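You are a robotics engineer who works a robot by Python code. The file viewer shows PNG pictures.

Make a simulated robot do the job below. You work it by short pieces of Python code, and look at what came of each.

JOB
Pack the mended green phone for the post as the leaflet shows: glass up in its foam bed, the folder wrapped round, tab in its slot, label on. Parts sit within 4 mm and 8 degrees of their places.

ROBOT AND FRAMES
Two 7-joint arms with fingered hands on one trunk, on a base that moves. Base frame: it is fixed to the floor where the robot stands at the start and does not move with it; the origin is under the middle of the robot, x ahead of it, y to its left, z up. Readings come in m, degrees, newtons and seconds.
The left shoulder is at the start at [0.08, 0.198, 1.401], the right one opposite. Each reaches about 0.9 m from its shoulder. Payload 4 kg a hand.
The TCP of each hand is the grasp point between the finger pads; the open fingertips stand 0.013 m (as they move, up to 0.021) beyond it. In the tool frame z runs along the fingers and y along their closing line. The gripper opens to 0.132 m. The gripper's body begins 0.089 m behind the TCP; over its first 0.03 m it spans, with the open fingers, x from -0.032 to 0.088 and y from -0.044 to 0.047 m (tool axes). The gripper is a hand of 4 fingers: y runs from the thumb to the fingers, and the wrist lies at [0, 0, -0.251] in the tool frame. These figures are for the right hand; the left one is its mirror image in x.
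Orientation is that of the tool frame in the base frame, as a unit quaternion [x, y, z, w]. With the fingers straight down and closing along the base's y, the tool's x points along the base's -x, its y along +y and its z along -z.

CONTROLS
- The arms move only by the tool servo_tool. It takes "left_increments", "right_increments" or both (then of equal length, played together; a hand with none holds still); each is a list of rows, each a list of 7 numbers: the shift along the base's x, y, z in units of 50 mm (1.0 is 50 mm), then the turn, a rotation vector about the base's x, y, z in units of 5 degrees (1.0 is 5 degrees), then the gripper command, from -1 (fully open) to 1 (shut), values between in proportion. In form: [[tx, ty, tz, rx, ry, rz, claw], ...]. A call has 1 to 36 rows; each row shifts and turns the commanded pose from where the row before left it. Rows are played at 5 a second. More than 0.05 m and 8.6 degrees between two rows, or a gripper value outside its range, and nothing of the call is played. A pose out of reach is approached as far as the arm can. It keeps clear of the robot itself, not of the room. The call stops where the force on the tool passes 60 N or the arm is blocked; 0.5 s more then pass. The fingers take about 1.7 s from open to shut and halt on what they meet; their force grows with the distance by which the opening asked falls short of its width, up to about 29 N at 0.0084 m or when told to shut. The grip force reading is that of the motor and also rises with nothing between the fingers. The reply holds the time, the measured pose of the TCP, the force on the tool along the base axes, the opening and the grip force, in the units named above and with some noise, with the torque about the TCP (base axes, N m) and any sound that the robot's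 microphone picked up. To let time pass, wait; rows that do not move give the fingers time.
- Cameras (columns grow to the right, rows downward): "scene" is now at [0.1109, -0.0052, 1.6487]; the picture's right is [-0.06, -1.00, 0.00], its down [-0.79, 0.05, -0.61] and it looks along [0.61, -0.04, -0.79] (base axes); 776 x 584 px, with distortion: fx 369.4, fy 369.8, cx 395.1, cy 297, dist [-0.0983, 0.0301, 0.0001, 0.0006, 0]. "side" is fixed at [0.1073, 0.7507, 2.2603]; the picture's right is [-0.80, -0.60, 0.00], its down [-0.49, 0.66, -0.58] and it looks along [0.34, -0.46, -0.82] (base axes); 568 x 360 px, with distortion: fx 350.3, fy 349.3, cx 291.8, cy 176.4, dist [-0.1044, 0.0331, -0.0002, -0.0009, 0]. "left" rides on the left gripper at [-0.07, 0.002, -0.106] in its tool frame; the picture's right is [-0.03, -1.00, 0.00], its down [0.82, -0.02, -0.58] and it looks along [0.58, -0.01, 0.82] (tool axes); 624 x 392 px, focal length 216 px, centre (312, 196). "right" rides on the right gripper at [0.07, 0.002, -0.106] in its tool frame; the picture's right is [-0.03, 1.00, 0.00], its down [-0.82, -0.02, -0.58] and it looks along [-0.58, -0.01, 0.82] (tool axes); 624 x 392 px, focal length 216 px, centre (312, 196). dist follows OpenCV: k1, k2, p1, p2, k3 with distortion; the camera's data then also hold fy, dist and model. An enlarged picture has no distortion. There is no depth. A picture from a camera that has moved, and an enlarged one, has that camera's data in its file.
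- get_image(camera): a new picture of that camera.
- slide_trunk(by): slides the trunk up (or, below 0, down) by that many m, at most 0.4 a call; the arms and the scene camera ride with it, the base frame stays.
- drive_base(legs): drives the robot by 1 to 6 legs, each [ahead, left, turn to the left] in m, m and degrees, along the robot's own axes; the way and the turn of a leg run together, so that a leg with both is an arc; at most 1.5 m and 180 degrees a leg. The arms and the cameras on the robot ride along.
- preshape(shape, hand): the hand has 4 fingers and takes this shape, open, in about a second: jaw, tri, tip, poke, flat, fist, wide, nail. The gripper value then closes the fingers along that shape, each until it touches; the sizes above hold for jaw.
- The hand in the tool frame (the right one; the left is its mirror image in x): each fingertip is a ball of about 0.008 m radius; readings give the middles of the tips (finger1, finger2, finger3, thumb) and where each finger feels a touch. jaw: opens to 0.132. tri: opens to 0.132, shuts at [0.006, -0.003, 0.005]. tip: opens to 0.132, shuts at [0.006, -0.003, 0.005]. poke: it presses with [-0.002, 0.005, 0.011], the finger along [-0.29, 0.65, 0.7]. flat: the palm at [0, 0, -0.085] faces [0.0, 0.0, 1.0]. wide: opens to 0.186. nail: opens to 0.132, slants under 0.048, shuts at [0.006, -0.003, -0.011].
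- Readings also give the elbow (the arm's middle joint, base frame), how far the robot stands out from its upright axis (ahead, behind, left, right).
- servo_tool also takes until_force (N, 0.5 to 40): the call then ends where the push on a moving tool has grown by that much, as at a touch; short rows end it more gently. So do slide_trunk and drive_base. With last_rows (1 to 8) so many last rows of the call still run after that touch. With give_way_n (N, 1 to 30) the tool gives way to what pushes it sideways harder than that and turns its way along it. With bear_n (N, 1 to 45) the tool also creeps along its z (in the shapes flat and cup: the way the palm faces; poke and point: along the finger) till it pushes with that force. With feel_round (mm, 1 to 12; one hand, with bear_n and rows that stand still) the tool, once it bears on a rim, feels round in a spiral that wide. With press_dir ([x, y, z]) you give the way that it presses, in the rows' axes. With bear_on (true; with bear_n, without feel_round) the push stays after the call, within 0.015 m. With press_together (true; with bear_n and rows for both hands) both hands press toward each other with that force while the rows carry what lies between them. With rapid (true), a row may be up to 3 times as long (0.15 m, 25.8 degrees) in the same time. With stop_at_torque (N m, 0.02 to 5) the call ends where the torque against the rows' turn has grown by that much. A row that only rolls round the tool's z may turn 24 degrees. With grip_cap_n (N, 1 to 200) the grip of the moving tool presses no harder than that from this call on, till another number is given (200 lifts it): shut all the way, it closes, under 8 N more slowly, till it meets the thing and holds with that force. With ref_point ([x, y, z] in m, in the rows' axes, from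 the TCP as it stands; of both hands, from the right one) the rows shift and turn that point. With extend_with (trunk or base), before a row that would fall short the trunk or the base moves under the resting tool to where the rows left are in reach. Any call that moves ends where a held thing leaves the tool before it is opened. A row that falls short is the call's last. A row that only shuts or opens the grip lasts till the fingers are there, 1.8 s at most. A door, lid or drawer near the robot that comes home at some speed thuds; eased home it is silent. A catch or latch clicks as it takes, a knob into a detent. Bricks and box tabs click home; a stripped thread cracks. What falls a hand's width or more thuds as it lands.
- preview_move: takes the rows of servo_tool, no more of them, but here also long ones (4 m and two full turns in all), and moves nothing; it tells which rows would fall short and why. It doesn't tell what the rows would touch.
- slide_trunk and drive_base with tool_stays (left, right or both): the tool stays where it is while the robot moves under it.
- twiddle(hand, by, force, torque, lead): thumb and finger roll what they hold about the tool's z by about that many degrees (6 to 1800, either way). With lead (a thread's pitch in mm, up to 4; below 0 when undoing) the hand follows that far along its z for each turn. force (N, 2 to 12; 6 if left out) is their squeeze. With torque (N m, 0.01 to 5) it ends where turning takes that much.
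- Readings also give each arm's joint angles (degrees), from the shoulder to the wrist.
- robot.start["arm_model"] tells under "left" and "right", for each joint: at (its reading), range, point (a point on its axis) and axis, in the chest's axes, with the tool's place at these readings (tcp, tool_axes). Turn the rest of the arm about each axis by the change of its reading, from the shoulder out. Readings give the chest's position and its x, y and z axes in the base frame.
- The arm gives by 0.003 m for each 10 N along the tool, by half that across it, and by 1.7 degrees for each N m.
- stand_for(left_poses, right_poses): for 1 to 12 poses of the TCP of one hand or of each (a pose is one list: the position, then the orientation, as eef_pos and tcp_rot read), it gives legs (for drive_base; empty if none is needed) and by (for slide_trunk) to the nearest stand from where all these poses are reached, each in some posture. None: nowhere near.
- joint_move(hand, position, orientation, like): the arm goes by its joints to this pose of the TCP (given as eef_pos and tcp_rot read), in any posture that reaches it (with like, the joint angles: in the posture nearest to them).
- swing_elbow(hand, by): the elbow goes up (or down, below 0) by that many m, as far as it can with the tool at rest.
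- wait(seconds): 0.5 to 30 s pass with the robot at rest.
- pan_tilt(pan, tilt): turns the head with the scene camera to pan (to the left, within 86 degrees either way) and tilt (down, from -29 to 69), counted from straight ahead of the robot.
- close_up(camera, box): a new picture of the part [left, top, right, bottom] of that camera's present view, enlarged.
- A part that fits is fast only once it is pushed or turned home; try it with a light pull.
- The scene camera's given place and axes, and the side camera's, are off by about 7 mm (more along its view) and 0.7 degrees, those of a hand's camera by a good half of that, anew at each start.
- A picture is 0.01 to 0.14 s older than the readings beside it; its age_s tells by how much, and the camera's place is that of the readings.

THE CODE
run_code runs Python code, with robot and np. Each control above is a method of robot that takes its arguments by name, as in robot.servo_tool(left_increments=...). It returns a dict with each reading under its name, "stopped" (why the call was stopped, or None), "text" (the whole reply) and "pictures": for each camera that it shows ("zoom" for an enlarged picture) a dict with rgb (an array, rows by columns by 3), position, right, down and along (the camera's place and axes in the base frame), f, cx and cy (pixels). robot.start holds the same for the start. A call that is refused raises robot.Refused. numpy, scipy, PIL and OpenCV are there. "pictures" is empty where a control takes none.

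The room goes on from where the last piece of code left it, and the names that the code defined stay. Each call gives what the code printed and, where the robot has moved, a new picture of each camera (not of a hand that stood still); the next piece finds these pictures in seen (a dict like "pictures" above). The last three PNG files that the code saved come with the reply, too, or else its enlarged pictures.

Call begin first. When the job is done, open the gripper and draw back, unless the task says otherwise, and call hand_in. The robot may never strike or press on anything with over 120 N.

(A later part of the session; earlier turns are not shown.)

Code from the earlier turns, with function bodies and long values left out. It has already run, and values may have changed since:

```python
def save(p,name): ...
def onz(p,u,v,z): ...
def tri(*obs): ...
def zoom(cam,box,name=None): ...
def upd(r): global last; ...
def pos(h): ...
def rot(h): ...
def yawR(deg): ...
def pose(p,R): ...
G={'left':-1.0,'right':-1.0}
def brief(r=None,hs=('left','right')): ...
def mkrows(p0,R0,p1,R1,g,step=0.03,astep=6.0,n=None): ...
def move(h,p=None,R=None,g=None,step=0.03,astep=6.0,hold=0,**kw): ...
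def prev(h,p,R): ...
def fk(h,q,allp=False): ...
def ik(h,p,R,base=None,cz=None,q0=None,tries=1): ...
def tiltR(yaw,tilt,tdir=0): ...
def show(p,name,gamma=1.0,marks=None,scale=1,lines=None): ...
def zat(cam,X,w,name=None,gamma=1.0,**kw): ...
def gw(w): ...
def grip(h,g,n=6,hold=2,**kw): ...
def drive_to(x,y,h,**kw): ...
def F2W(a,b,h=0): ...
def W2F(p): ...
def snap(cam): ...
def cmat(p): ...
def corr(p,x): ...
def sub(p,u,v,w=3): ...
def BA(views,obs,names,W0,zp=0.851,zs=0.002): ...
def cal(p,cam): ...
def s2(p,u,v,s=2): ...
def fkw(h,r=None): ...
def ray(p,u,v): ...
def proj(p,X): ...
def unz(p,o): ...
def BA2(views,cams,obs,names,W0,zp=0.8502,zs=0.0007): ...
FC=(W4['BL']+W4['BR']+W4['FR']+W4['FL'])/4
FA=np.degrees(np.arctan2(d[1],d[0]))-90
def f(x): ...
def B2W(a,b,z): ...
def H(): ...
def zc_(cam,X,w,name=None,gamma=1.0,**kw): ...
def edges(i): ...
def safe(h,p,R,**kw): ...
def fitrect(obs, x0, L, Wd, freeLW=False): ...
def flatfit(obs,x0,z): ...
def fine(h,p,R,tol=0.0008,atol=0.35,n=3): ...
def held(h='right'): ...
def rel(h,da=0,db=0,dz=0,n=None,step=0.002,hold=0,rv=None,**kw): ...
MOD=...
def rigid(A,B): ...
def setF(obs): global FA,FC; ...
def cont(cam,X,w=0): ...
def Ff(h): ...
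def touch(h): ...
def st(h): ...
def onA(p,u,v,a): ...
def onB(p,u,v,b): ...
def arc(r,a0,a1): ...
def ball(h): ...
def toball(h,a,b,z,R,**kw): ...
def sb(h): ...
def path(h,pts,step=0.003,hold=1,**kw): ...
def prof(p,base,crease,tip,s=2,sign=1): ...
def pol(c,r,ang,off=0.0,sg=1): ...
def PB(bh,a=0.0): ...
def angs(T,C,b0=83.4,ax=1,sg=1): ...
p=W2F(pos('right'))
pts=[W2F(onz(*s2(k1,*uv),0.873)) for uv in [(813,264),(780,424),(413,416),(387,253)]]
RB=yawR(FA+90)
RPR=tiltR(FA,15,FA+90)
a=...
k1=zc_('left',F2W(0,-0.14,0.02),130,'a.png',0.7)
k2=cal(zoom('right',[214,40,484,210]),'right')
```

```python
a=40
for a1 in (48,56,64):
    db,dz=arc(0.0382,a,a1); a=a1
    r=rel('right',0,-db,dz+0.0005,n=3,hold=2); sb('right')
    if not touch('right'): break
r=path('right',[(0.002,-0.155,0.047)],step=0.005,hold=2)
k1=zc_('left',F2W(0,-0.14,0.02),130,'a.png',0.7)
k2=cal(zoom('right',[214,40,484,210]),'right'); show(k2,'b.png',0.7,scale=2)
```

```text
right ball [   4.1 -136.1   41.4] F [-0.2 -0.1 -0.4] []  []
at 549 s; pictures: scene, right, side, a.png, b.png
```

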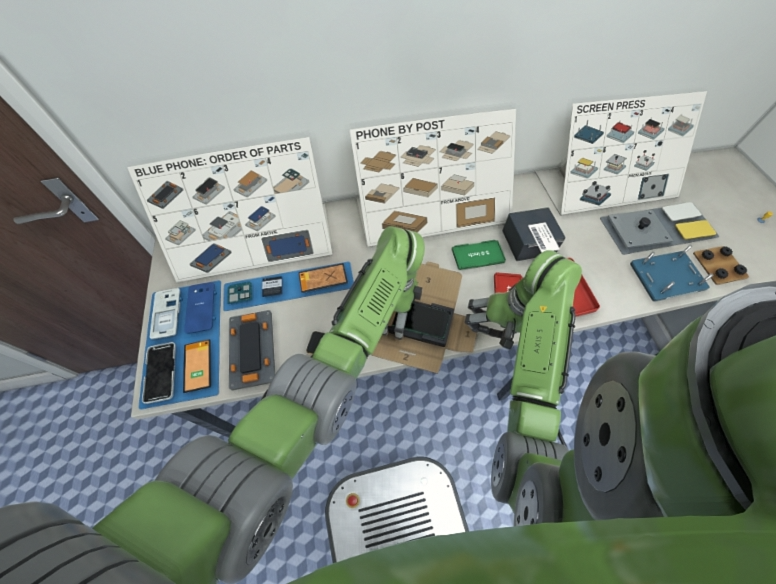

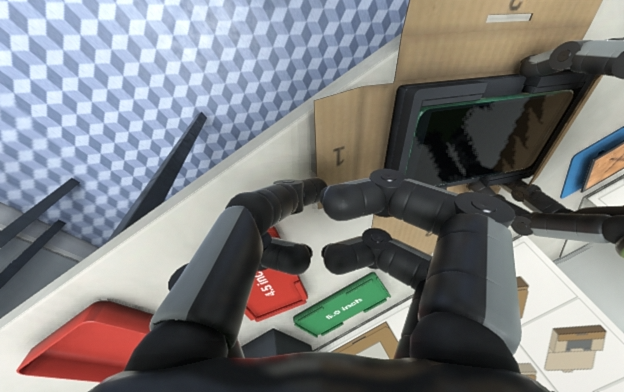

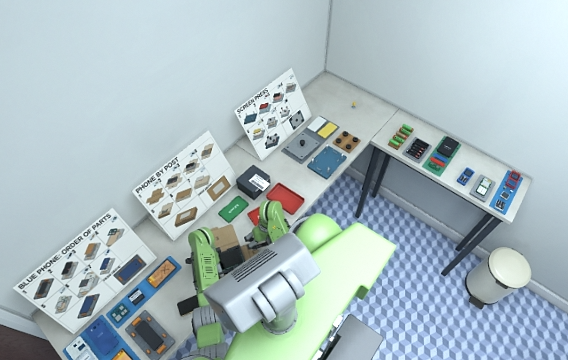

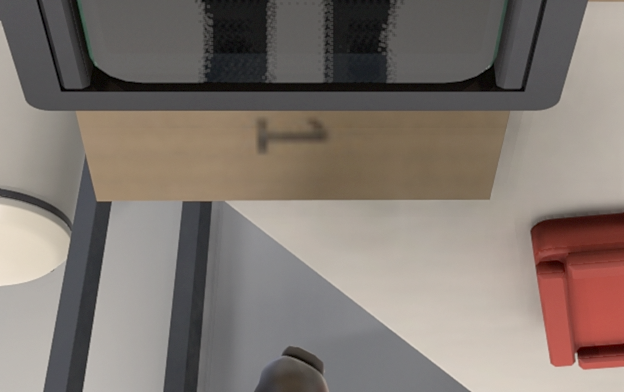

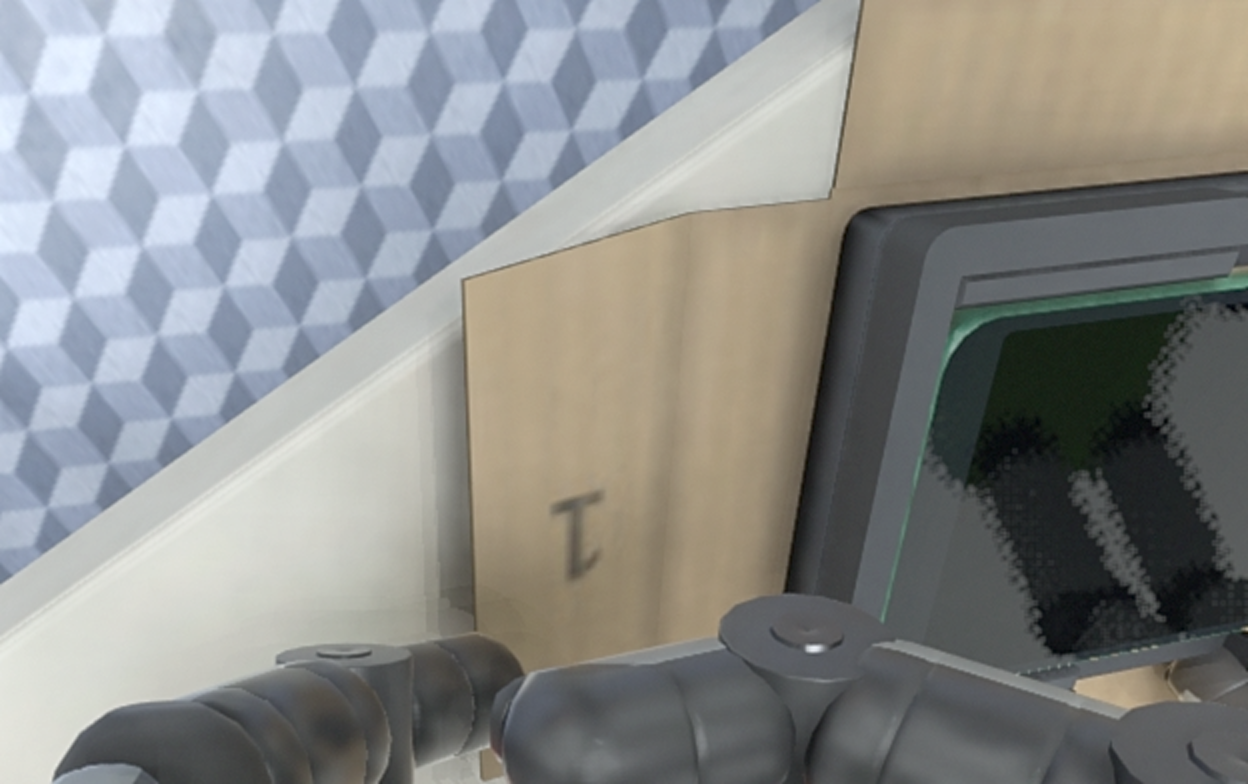

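```python
T=W2F(tri(s2(k2,464,280),(k1,97,201))[0]); print(T*1000,W2F(onz(*s2(k2,831,197),0.851))*1000)
r=path('right',[(0.002,-0.162,0.03),(0.002,-0.162,0.0118)],step=0.004,hold=2,until_force=3); sb('right')
r=rel('right',0,0.014,0,step=0.001,until_force=2.2); sb('right')
r=rel('right',0,0.001,0,hold=2); sb('right')
a=15
for a1 in (25,35,45,55):
    db,dz=arc(0.0382,a,a1); a=a1
    r=rel('right',0,-db+0.0003,dz+0.0003,n=4,hold=2); sb('right')
    if not touch('right'): break
k1=zc_('left',F2W(0,-0.14,0.02),130,'a.png',0.7)
k2=cal(zoom('right',[214,40,484,210]),'right'); show(k2,'b.png',0.7,scale=2)
```

```text
[ -43.654  -145.0327   12.5674] [-49.2136 -82.1735   1.    ]
right ball [   3.  -160.9   13.1] F [ 0.1  0.2 -0.3] []  []
right ball [   2.9 -150.5   13.3] F [-0.8 -3.5  1.1] ['right_touch: [-, -, -, [-0.0005, 0.0053, 0.0086]]'] stopped in row 14 (right hand): the force on the tool change []
right ball [   3.1 -150.2   13.1] F [-0.5 -4.8 -0.2] ['right_touch: [-, -, -, [-0.0003, 0.005, 0.0089]]']  []
right ball [   2.  -146.5   19.2] F [ 0.2 -4.   2.4] ['right_touch: [-, -, -, [0.0001, 0.0044, 0.0088]]']  []
right ball [   2.4 -141.5   25.2] F [ 0.9  1.  -0.5] []  []
at 559 s; pictures: scene, right, side, a.png, b.png
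```

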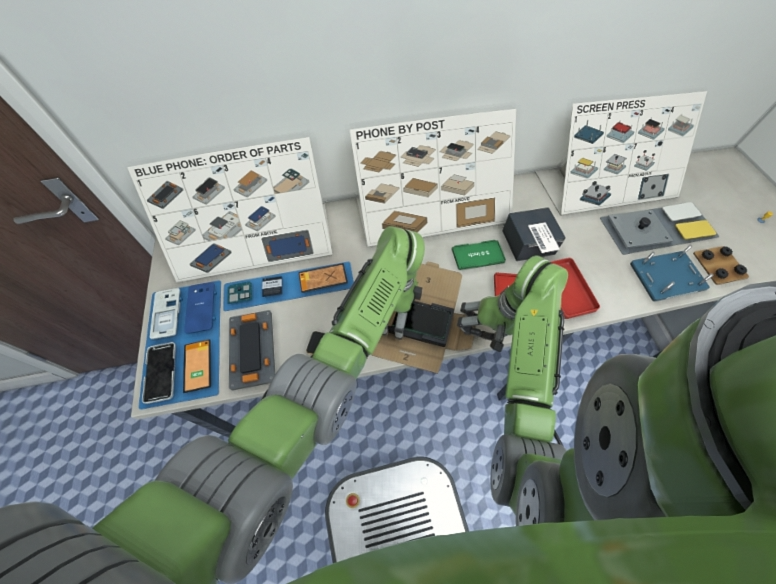

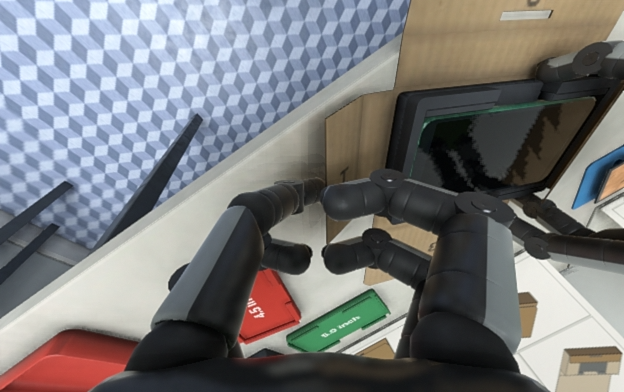

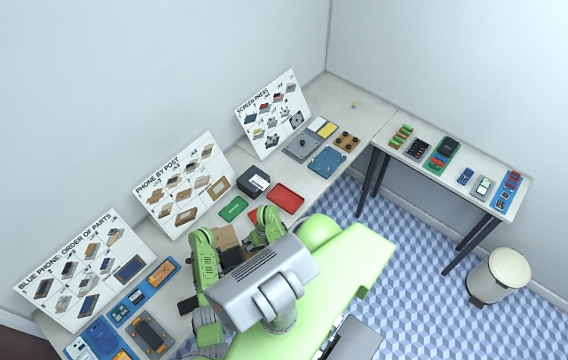

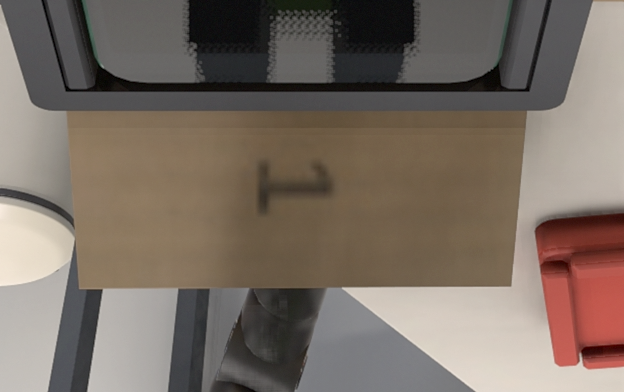

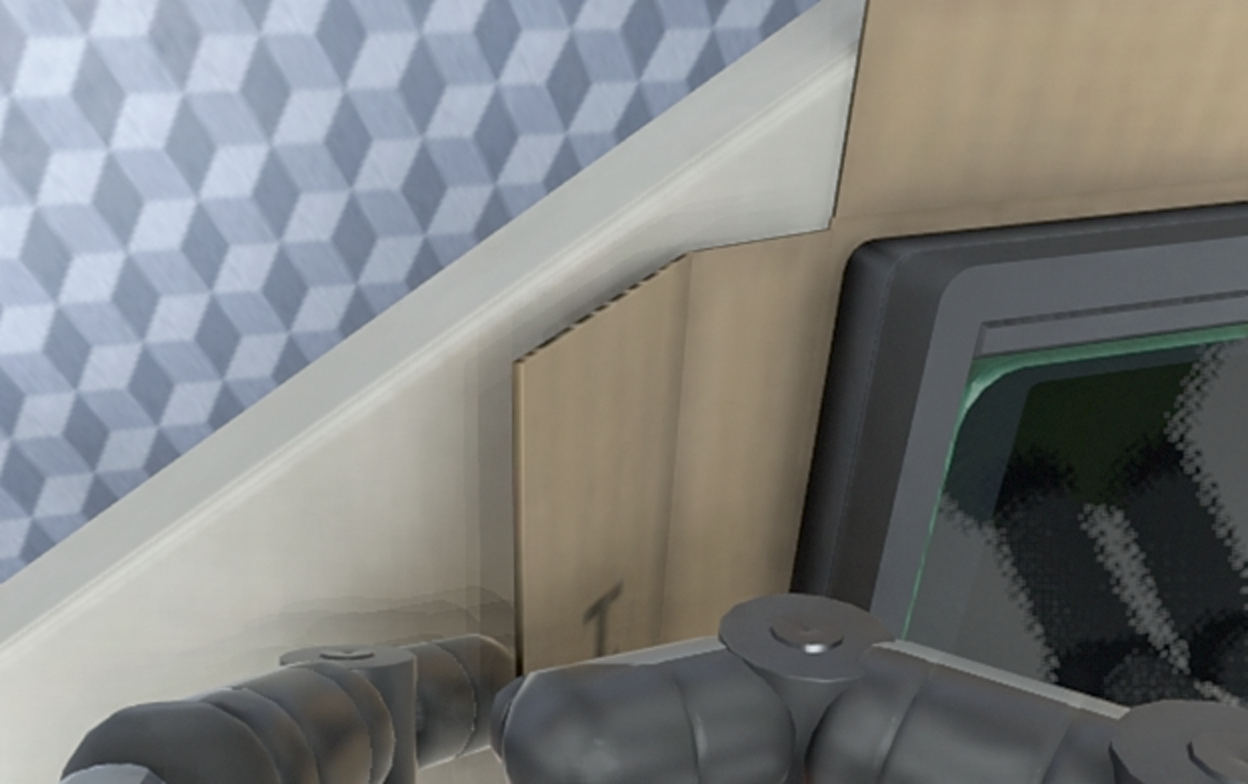

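```python
import inspect
print(FC,FA,G)
print(W2F(ball('right')), W2F(pos('left')))
```

```text
[0.6576 0.4802 0.851 ] -31.251926689019257 {'left': -0.25757575757575757, 'right': 1}
[-0.2376 -0.8714 -0.8248] [0.0003 0.0464 0.0183]
at 559 s; pictures: none, as the robot has not moved
```

```python
sb('right'); st('left')
z=zc_('scene',F2W(0,-0.06,0.02),0.4,'a.png')
p=cal(snap('left'),'left'); show(p,'b.png',scale=2)
p=cal(snap('right'),'right'); show(p,'c.png',scale=2)
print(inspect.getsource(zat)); print(MOD)
```

```text
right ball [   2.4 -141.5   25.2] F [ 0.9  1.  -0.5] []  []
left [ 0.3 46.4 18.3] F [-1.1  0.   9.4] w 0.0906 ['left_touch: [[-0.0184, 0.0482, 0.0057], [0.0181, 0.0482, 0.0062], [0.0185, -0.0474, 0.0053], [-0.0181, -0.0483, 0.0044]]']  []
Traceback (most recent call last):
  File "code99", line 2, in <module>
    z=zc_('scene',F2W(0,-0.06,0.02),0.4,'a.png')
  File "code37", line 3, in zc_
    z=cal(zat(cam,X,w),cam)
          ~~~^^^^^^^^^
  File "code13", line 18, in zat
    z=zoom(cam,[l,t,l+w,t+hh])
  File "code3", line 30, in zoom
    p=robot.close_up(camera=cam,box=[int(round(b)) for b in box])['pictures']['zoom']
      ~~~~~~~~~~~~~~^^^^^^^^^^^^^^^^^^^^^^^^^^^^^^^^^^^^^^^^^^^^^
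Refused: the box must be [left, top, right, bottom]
at 559 s; pictures: none, as the robot has not moved
```

```python
print(MOD)
z=zc_('scene',F2W(0,-0.06,0.02),220,'a.png')
p=cal(snap('left'),'left'); show(p,'b.png',scale=2)
p=cal(snap('right'),'right'); show(p,'c.png',scale=2)
```

```text
{'BL': (48.6, 83.4), 'BR': (48.6, -83.4), 'FL': (-48.6, 83.4), 'FR': (-48.6, -83.4), 'F2L': (-111.9, 79), 'F2R': (-111.9, -79), 'L1far': (44.3, 146.9), 'L1near': (-44.3, 146.9), 'R1far': (44.3, -146.9), 'R1near': (-44.3, -146.9), 'tabL': (170.3, 18.4), 'tabR': (170.3, -18.4), 'lidL': (170.2, 75.3), 'lidR': (170.2, -75.3), 'lidL2': (162, 83.2), 'lidR2': (162, -83.2), 'slotTL': (-80.5, 19.7), 'slotTR': (-80.5, -19.7), 'slotBL': (-84.5, 19.7), 'slotBR': (-84.5, -19.7), 'cr2L': (-76.2, 83.2), 'cr2R': (-76.2, -83.2)}
at 559 s; pictures: a.png, b.png, c.png
```

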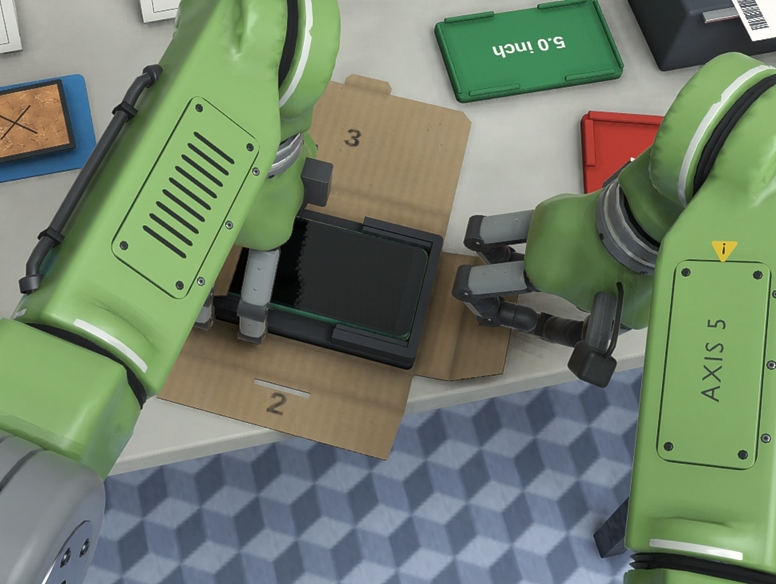

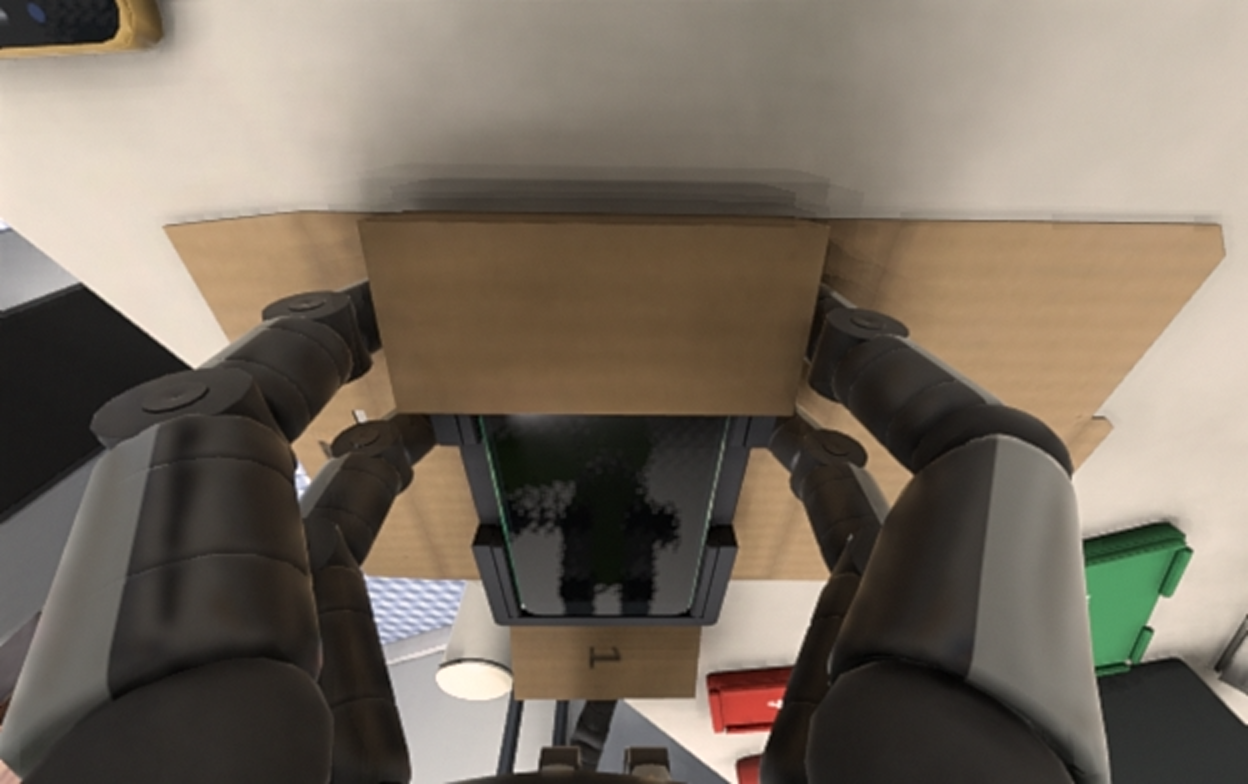

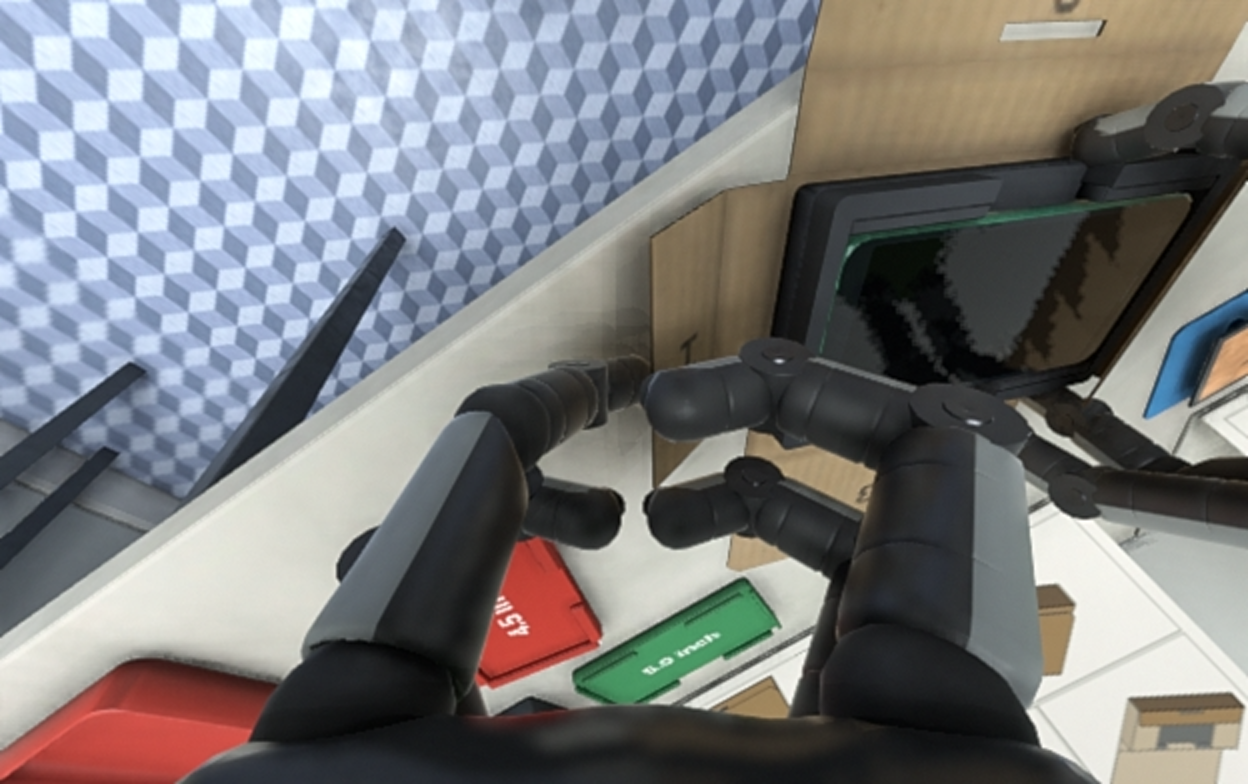

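```python
r=path('right',[(0.002,-0.133,0.029),(0.002,-0.1252,0.0336)],step=0.002,until_force=5); sb('right')
pts=[PB(pol((83.4,1),53,t,sg=-1),0.002) for t in (46,54,62)]
r=path('right',pts,step=0.003,until_force=5); sb('right'); st('left')
z=zc_('scene',F2W(0,-0.08,0.02),160,'a.png')
```

```text
right ball [   1.  -125.5   34.7] F [ 0.8  0.  -0.8] ['right_touch: [-, -, -, [0.0003, 0.007, 0.0029]]']  []
right ball [   2.3 -108.9   47.6] F [-0.6 -0.  -0.1] ['right_touch: [-, -, -, [0.0012, 0.0071, 0.0075]]']  []
left [ 0.3 46.3 18.3] F [-1.3  1.4  9.3] w 0.0906 ['left_touch: [[-0.0181, 0.0479, 0.006], [0.0178, 0.0482, 0.0064], [0.0178, -0.0477, 0.0053], [-0.0183, -0.0481, 0.0054]]']  []
at 564 s; pictures: scene, right, side, a.png
```

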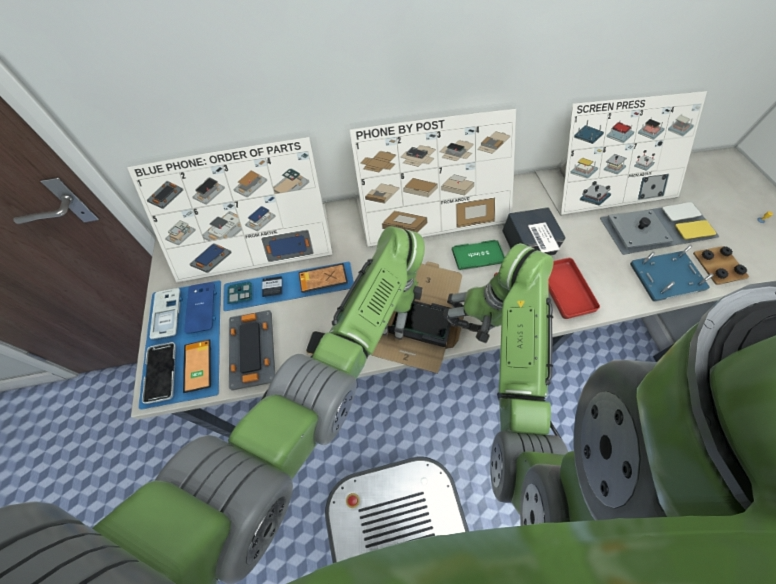

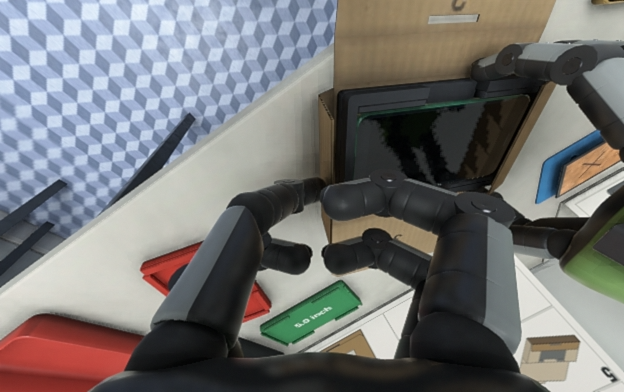

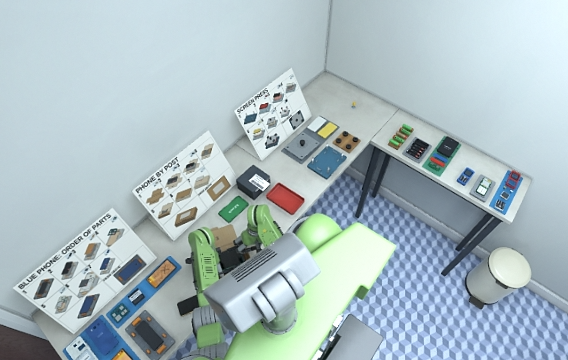

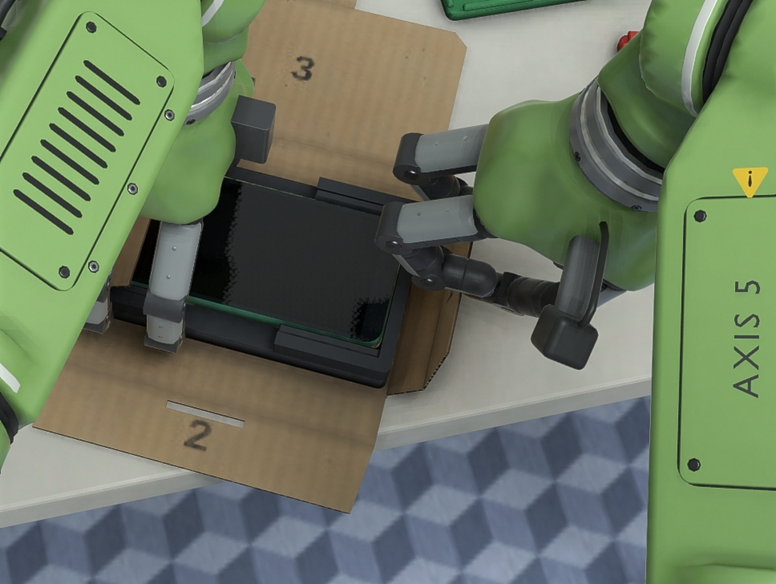

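```python
pts=[PB(pol((83.4,1),53,t,sg=-1),0.002) for t in (70,76,82)]
r=path('right',pts,step=0.003,until_force=5); sb('right'); st('left')
z=zc_('scene',F2W(0,-0.08,0.02),140,'a.png')
z2=zc_('right',F2W(-0.044,-0.09,0.03),200,'b.png')
z3=zc_('left',F2W(0,-0.09,0.03),200,'c.png')
```

```text
right ball [  2.5 -90.8  52. ] F [ 0.  -0.6  0.6] ['right_touch: [-, -, -, [0.0, 0.0053, 0.0092]]']  []
left [ 0.3 46.3 18.3] F [-0.7  1.6  7.8] w 0.0906 ['left_touch: [[-0.018, 0.0489, 0.0062], [0.0181, 0.0475, 0.0058], [0.0178, -0.048, 0.0056], [-0.0175, -0.0483, 0.0048]]']  []
at 566 s; pictures: scene, right, side, a.png, b.png, c.png
```

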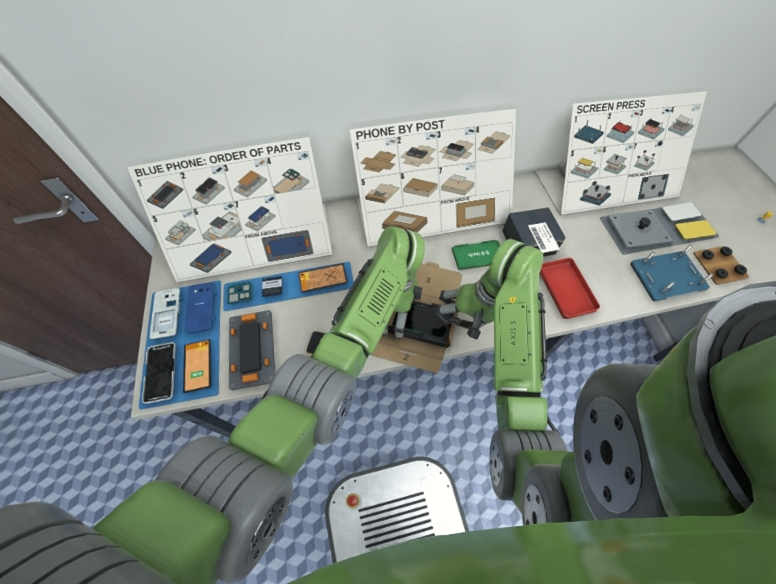

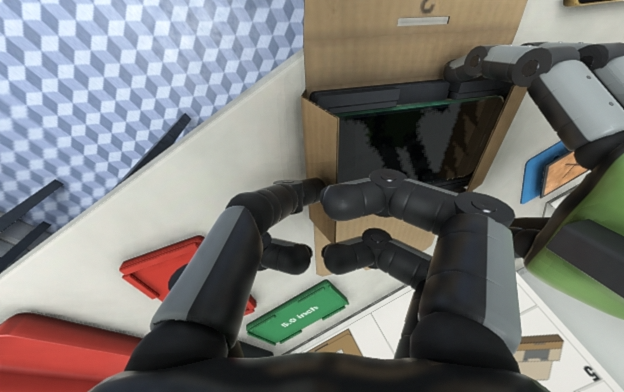

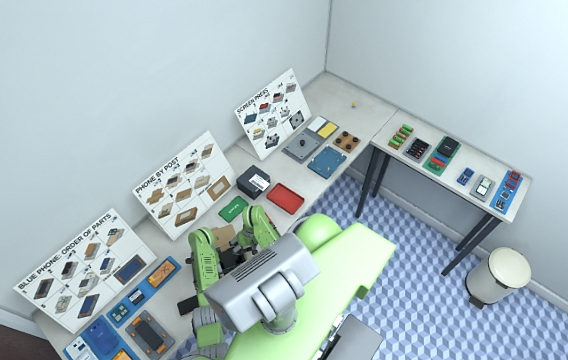

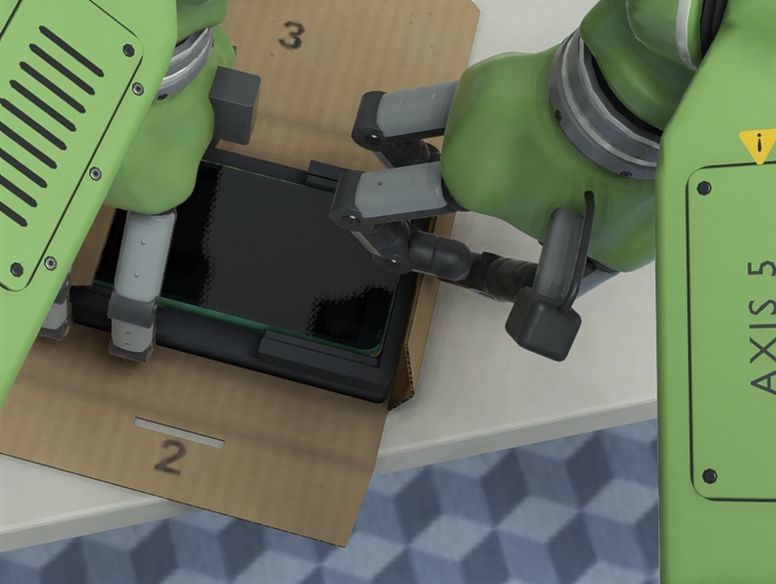

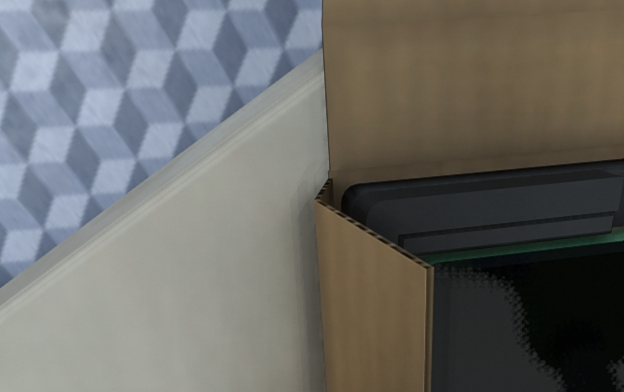

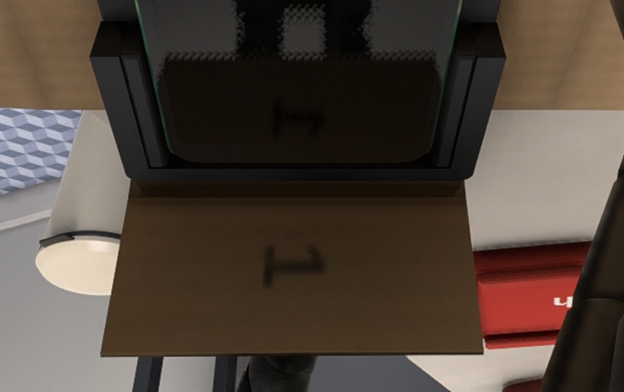

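```python
T=onA(z2,431,266,-0.0443); C=onA(z2,317,198,-0.0443); print(T,C)
```

```text
[-0.0443 -0.0822  0.0657] [-0.0443 -0.0866  0.0064]
at 566 s; pictures: none, as the robot has not moved
```

```python
T,e=tri((z2,431,266),(z3,101,355)); C,e2=tri((z2,317,198),(z3,130,197)); print(e,e2)
angs(W2F(T)*1000,W2F(C)*1000,sg=-1)
r=path('right',[(0.002,-0.090,0.043),(0.002,-0.090,0.035)],step=0.002,until_force=4); sb('right')
z2=zc_('right',F2W(-0.044,-0.09,0.03),200,'b.png')
z3=zc_('left',F2W(0,-0.09,0.03),200,'c.png')
z=zc_('scene',F2W(0,-0.08,0.02),140,'a.png')
```

```text
[0.0004, 0.0004] [0.0006, 0.0006]
tip [-43.  -81.1  62.7] crease [-46.7 -90.3  23.6] wall 73 flap 103 bend 30
right ball [  2.6 -88.9  35.8] F [-0.3 -1.2  1. ] ['right_touch: [-, -, -, [0.001, 0.0065, 0.0099]]']  []
at 569 s; pictures: scene, right, side, b.png, c.png, a.png
```

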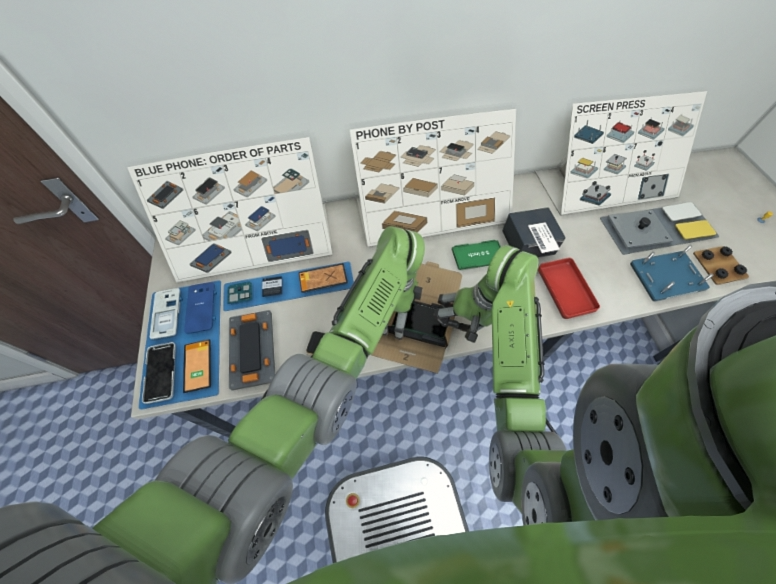

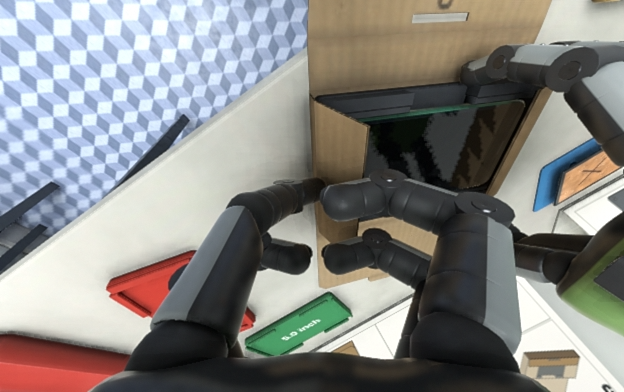

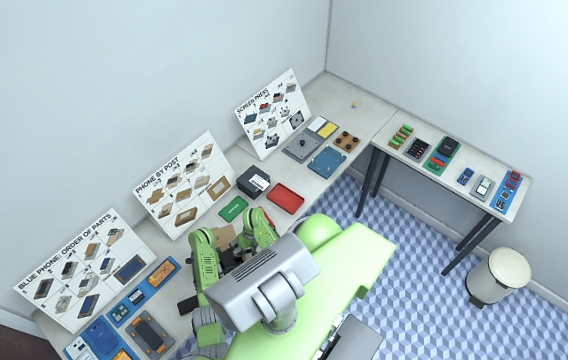

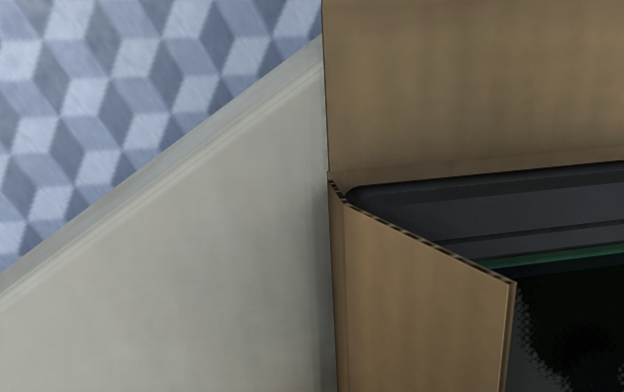

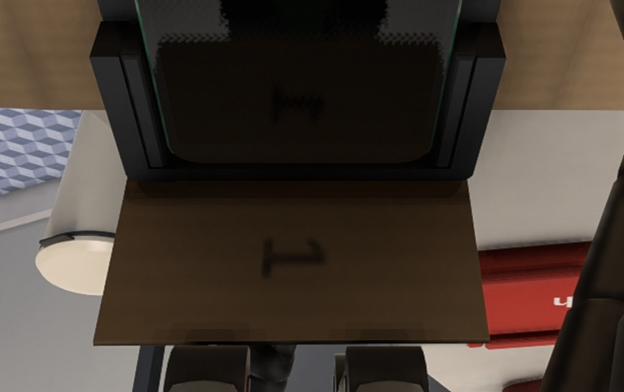

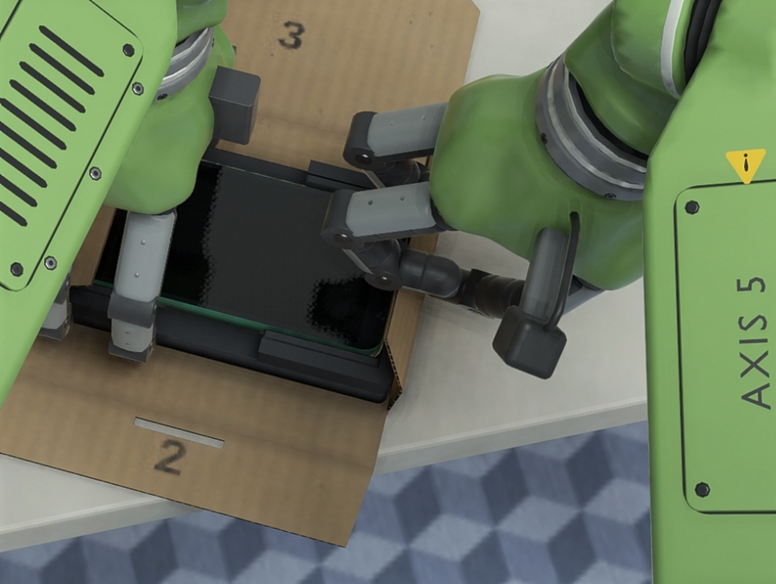

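```python
T,e=tri((z2,513,282),(z3,94,345)); C,e2=tri((z2,345,203),(z3,126,181)); print(e,e2)
angs(W2F(T)*1000,W2F(C)*1000,sg=-1)
r=path('right',[(0.002,-0.094,0.031)],step=0.0015,until_force=4); sb('right')
z2=zc_('right',F2W(-0.044,-0.08,0.03),200,'b.png')
z3=zc_('left',F2W(0,-0.09,0.03),200,'c.png')
z=zc_('scene',F2W(0,-0.08,0.02),140,'a.png')
```

```text
[0.0001, 0.0001] [0.0004, 0.0004]
tip [-42.6 -72.8  63.4] crease [-46.3 -84.6  22.2] wall 87 flap 106 bend 19
right ball [  2.9 -95.5  31.5] F [ 0.4 -0.2  4.3] ['right_touch: [[0.017, 0.0229, -0.021], [-0.0178, 0.0239, -0.0208], -, [-0.0001, 0.0058, 0.0088]]']  []
at 571 s; pictures: scene, right, side, b.png, c.png, a.png
```

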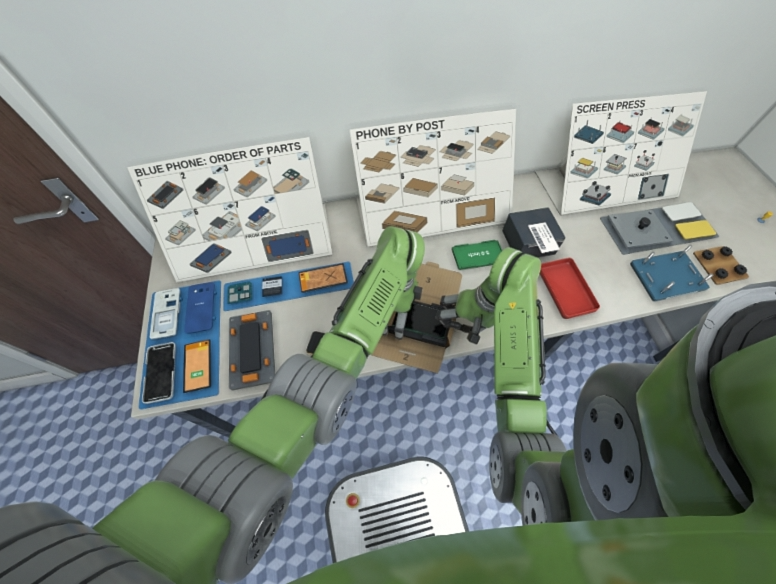

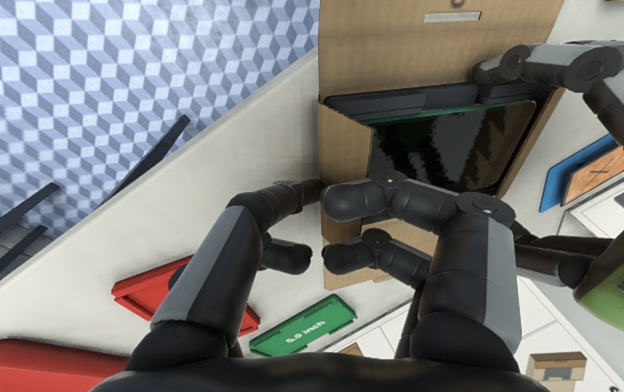

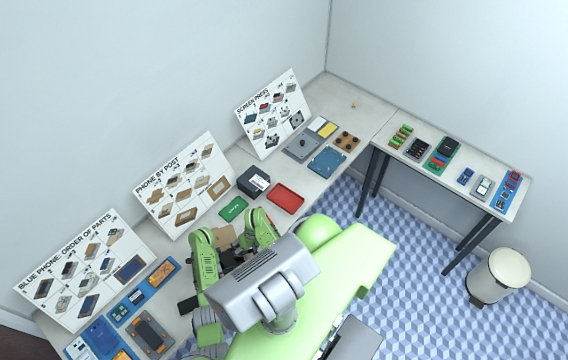

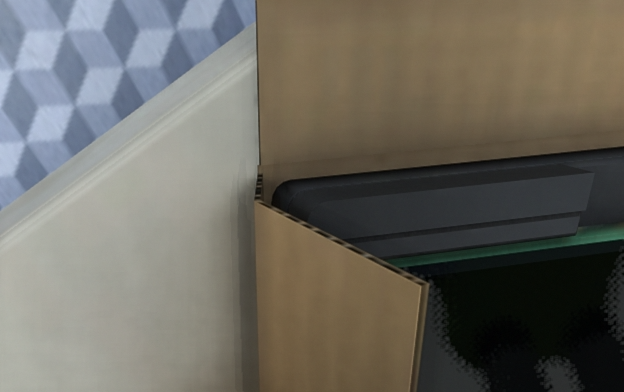

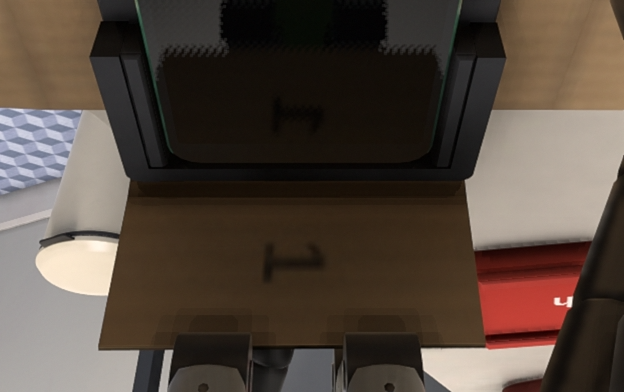

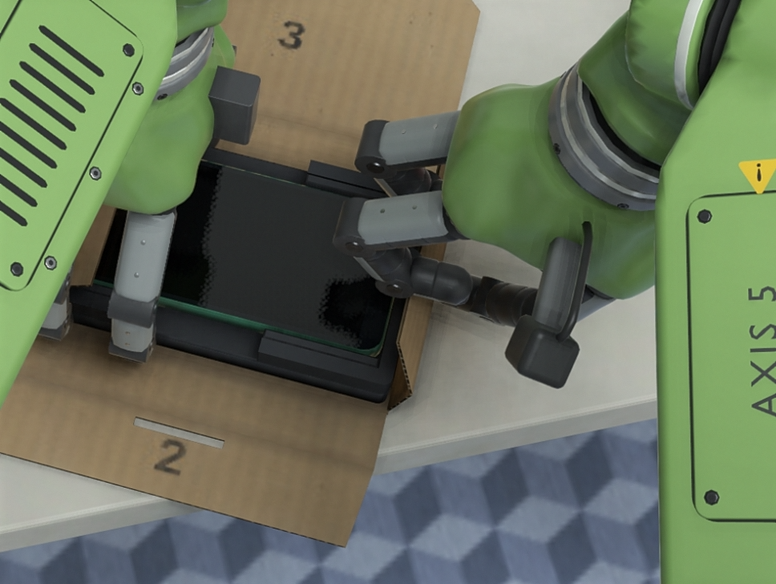

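```python
r=path('right',[(0.002,-0.093,0.040),(0.002,-0.090,0.051)],step=0.003); sb('right')
pts=[PB(pol((85,24),28,t,sg=-1),0.002) for t in (90,100,110,120,130,140,150)]
r=path('right',pts,step=0.003,until_force=4); sb('right'); st('left')
z2=zc_('right',F2W(-0.044,-0.07,0.03),200,'b.png')
z3=zc_('left',F2W(0,-0.09,0.03),200,'c.png')
z=zc_('scene',F2W(0,-0.06,0.02),140,'a.png')
```

```text
right ball [  0.2 -88.6  49. ] F [ 0.4  0.3 -0.3] []  []
right ball [  1.1 -61.2  38.4] F [-0.3 -0.9  0.6] ['right_touch: [-, -, -, [0.001, 0.001, 0.0143]]']  []
left [ 0.4 46.2 18.2] F [-1.4  1.9  9.9] w 0.0906 ['left_touch: [[-0.018, 0.0483, 0.0058], [0.018, 0.0483, 0.006], [0.0178, -0.0482, 0.0047], [-0.0179, -0.0483, 0.0043]]']  []
at 576 s; pictures: scene, right, side, b.png, c.png, a.png
```

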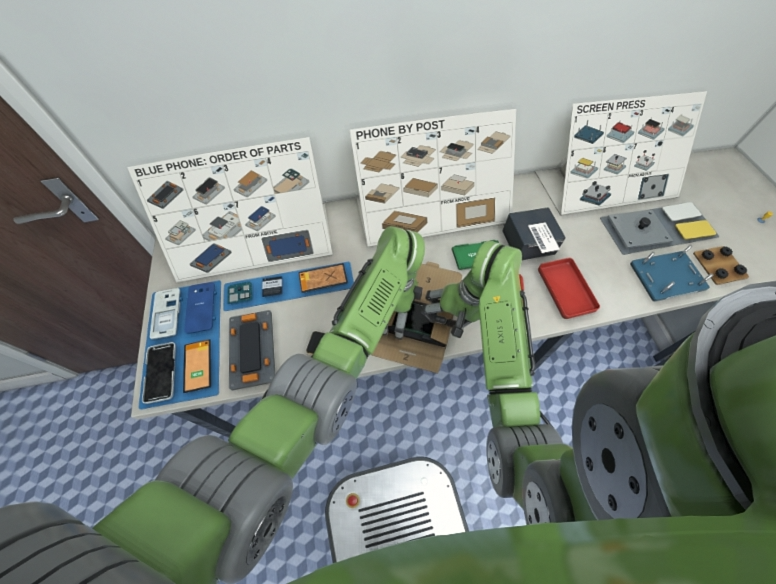

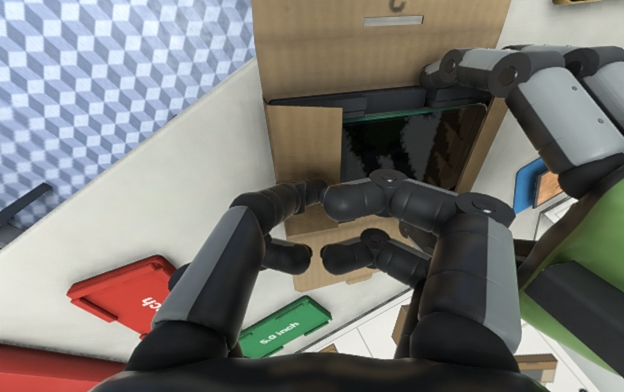

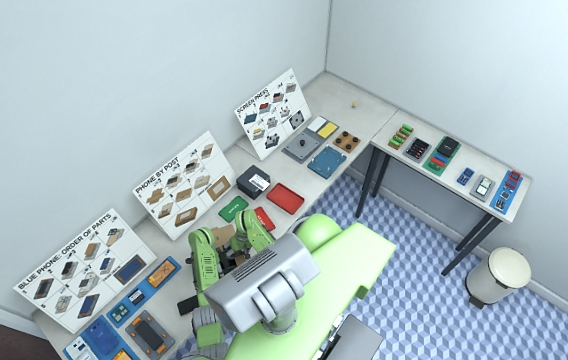

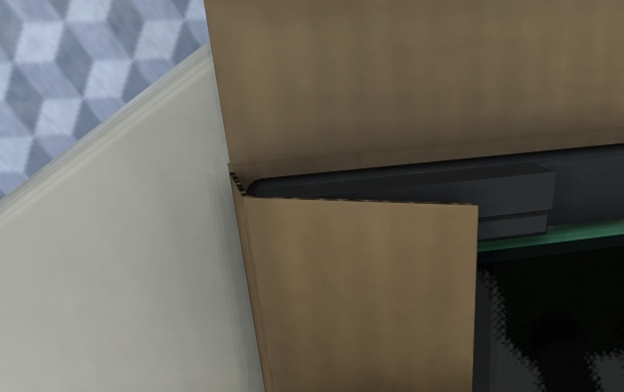

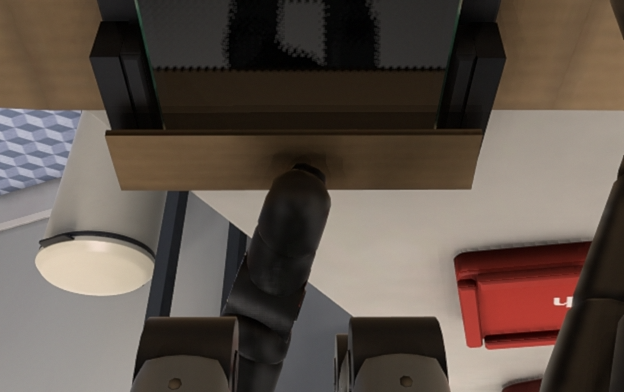

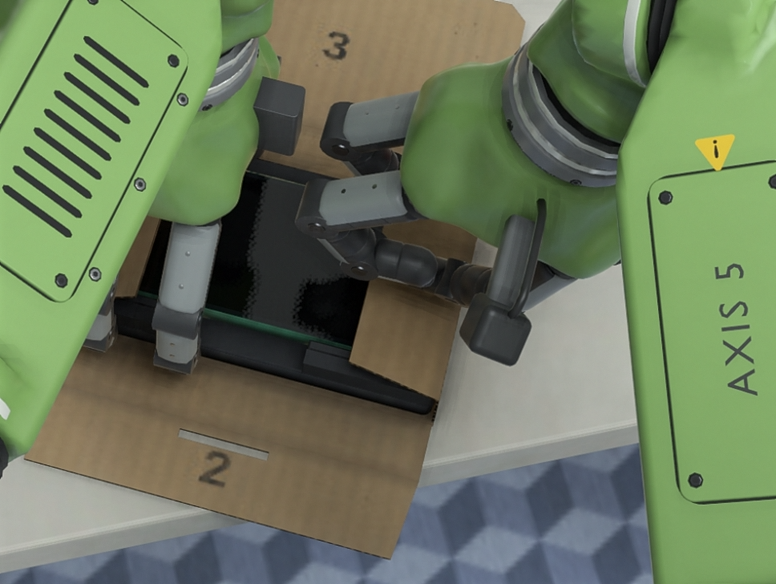

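```python
r=path('right',[(0.002,-0.062,0.0355)],step=0.0015,until_force=2.5); sb('right')
r=path('right',[(0.002,-0.078,0.0355)],step=0.002,until_force=4); sb('right'); st('left')
z2=zc_('right',F2W(-0.044,-0.08,0.03),200,'b.png')
z3=zc_('left',F2W(0,-0.09,0.03),200,'c.png')
z=zc_('scene',F2W(0,-0.06,0.02),140,'a.png')
```

```text
right ball [  3.5 -60.   36.8] F [-0.8 -0.2  0.9] ['right_touch: [-, -, -, [0.0009, 0.001, 0.0158]]']  []
right ball [  1.3 -80.8  33.8] F [1.4 0.  1.2] ['right_touch: [-, -, -, [0.0013, 0.0007, 0.0163]]']  []
left [ 0.5 46.1 18.2] F [-0.4  0.9  8.7] w 0.0901 ['left_touch: [[-0.0176, 0.048, 0.0059], [0.0178, 0.0483, 0.0063], [0.0181, -0.0485, 0.0051], [-0.018, -0.0479, 0.005]]']  []
at 580 s; pictures: scene, right, side, b.png, c.png, a.png
```

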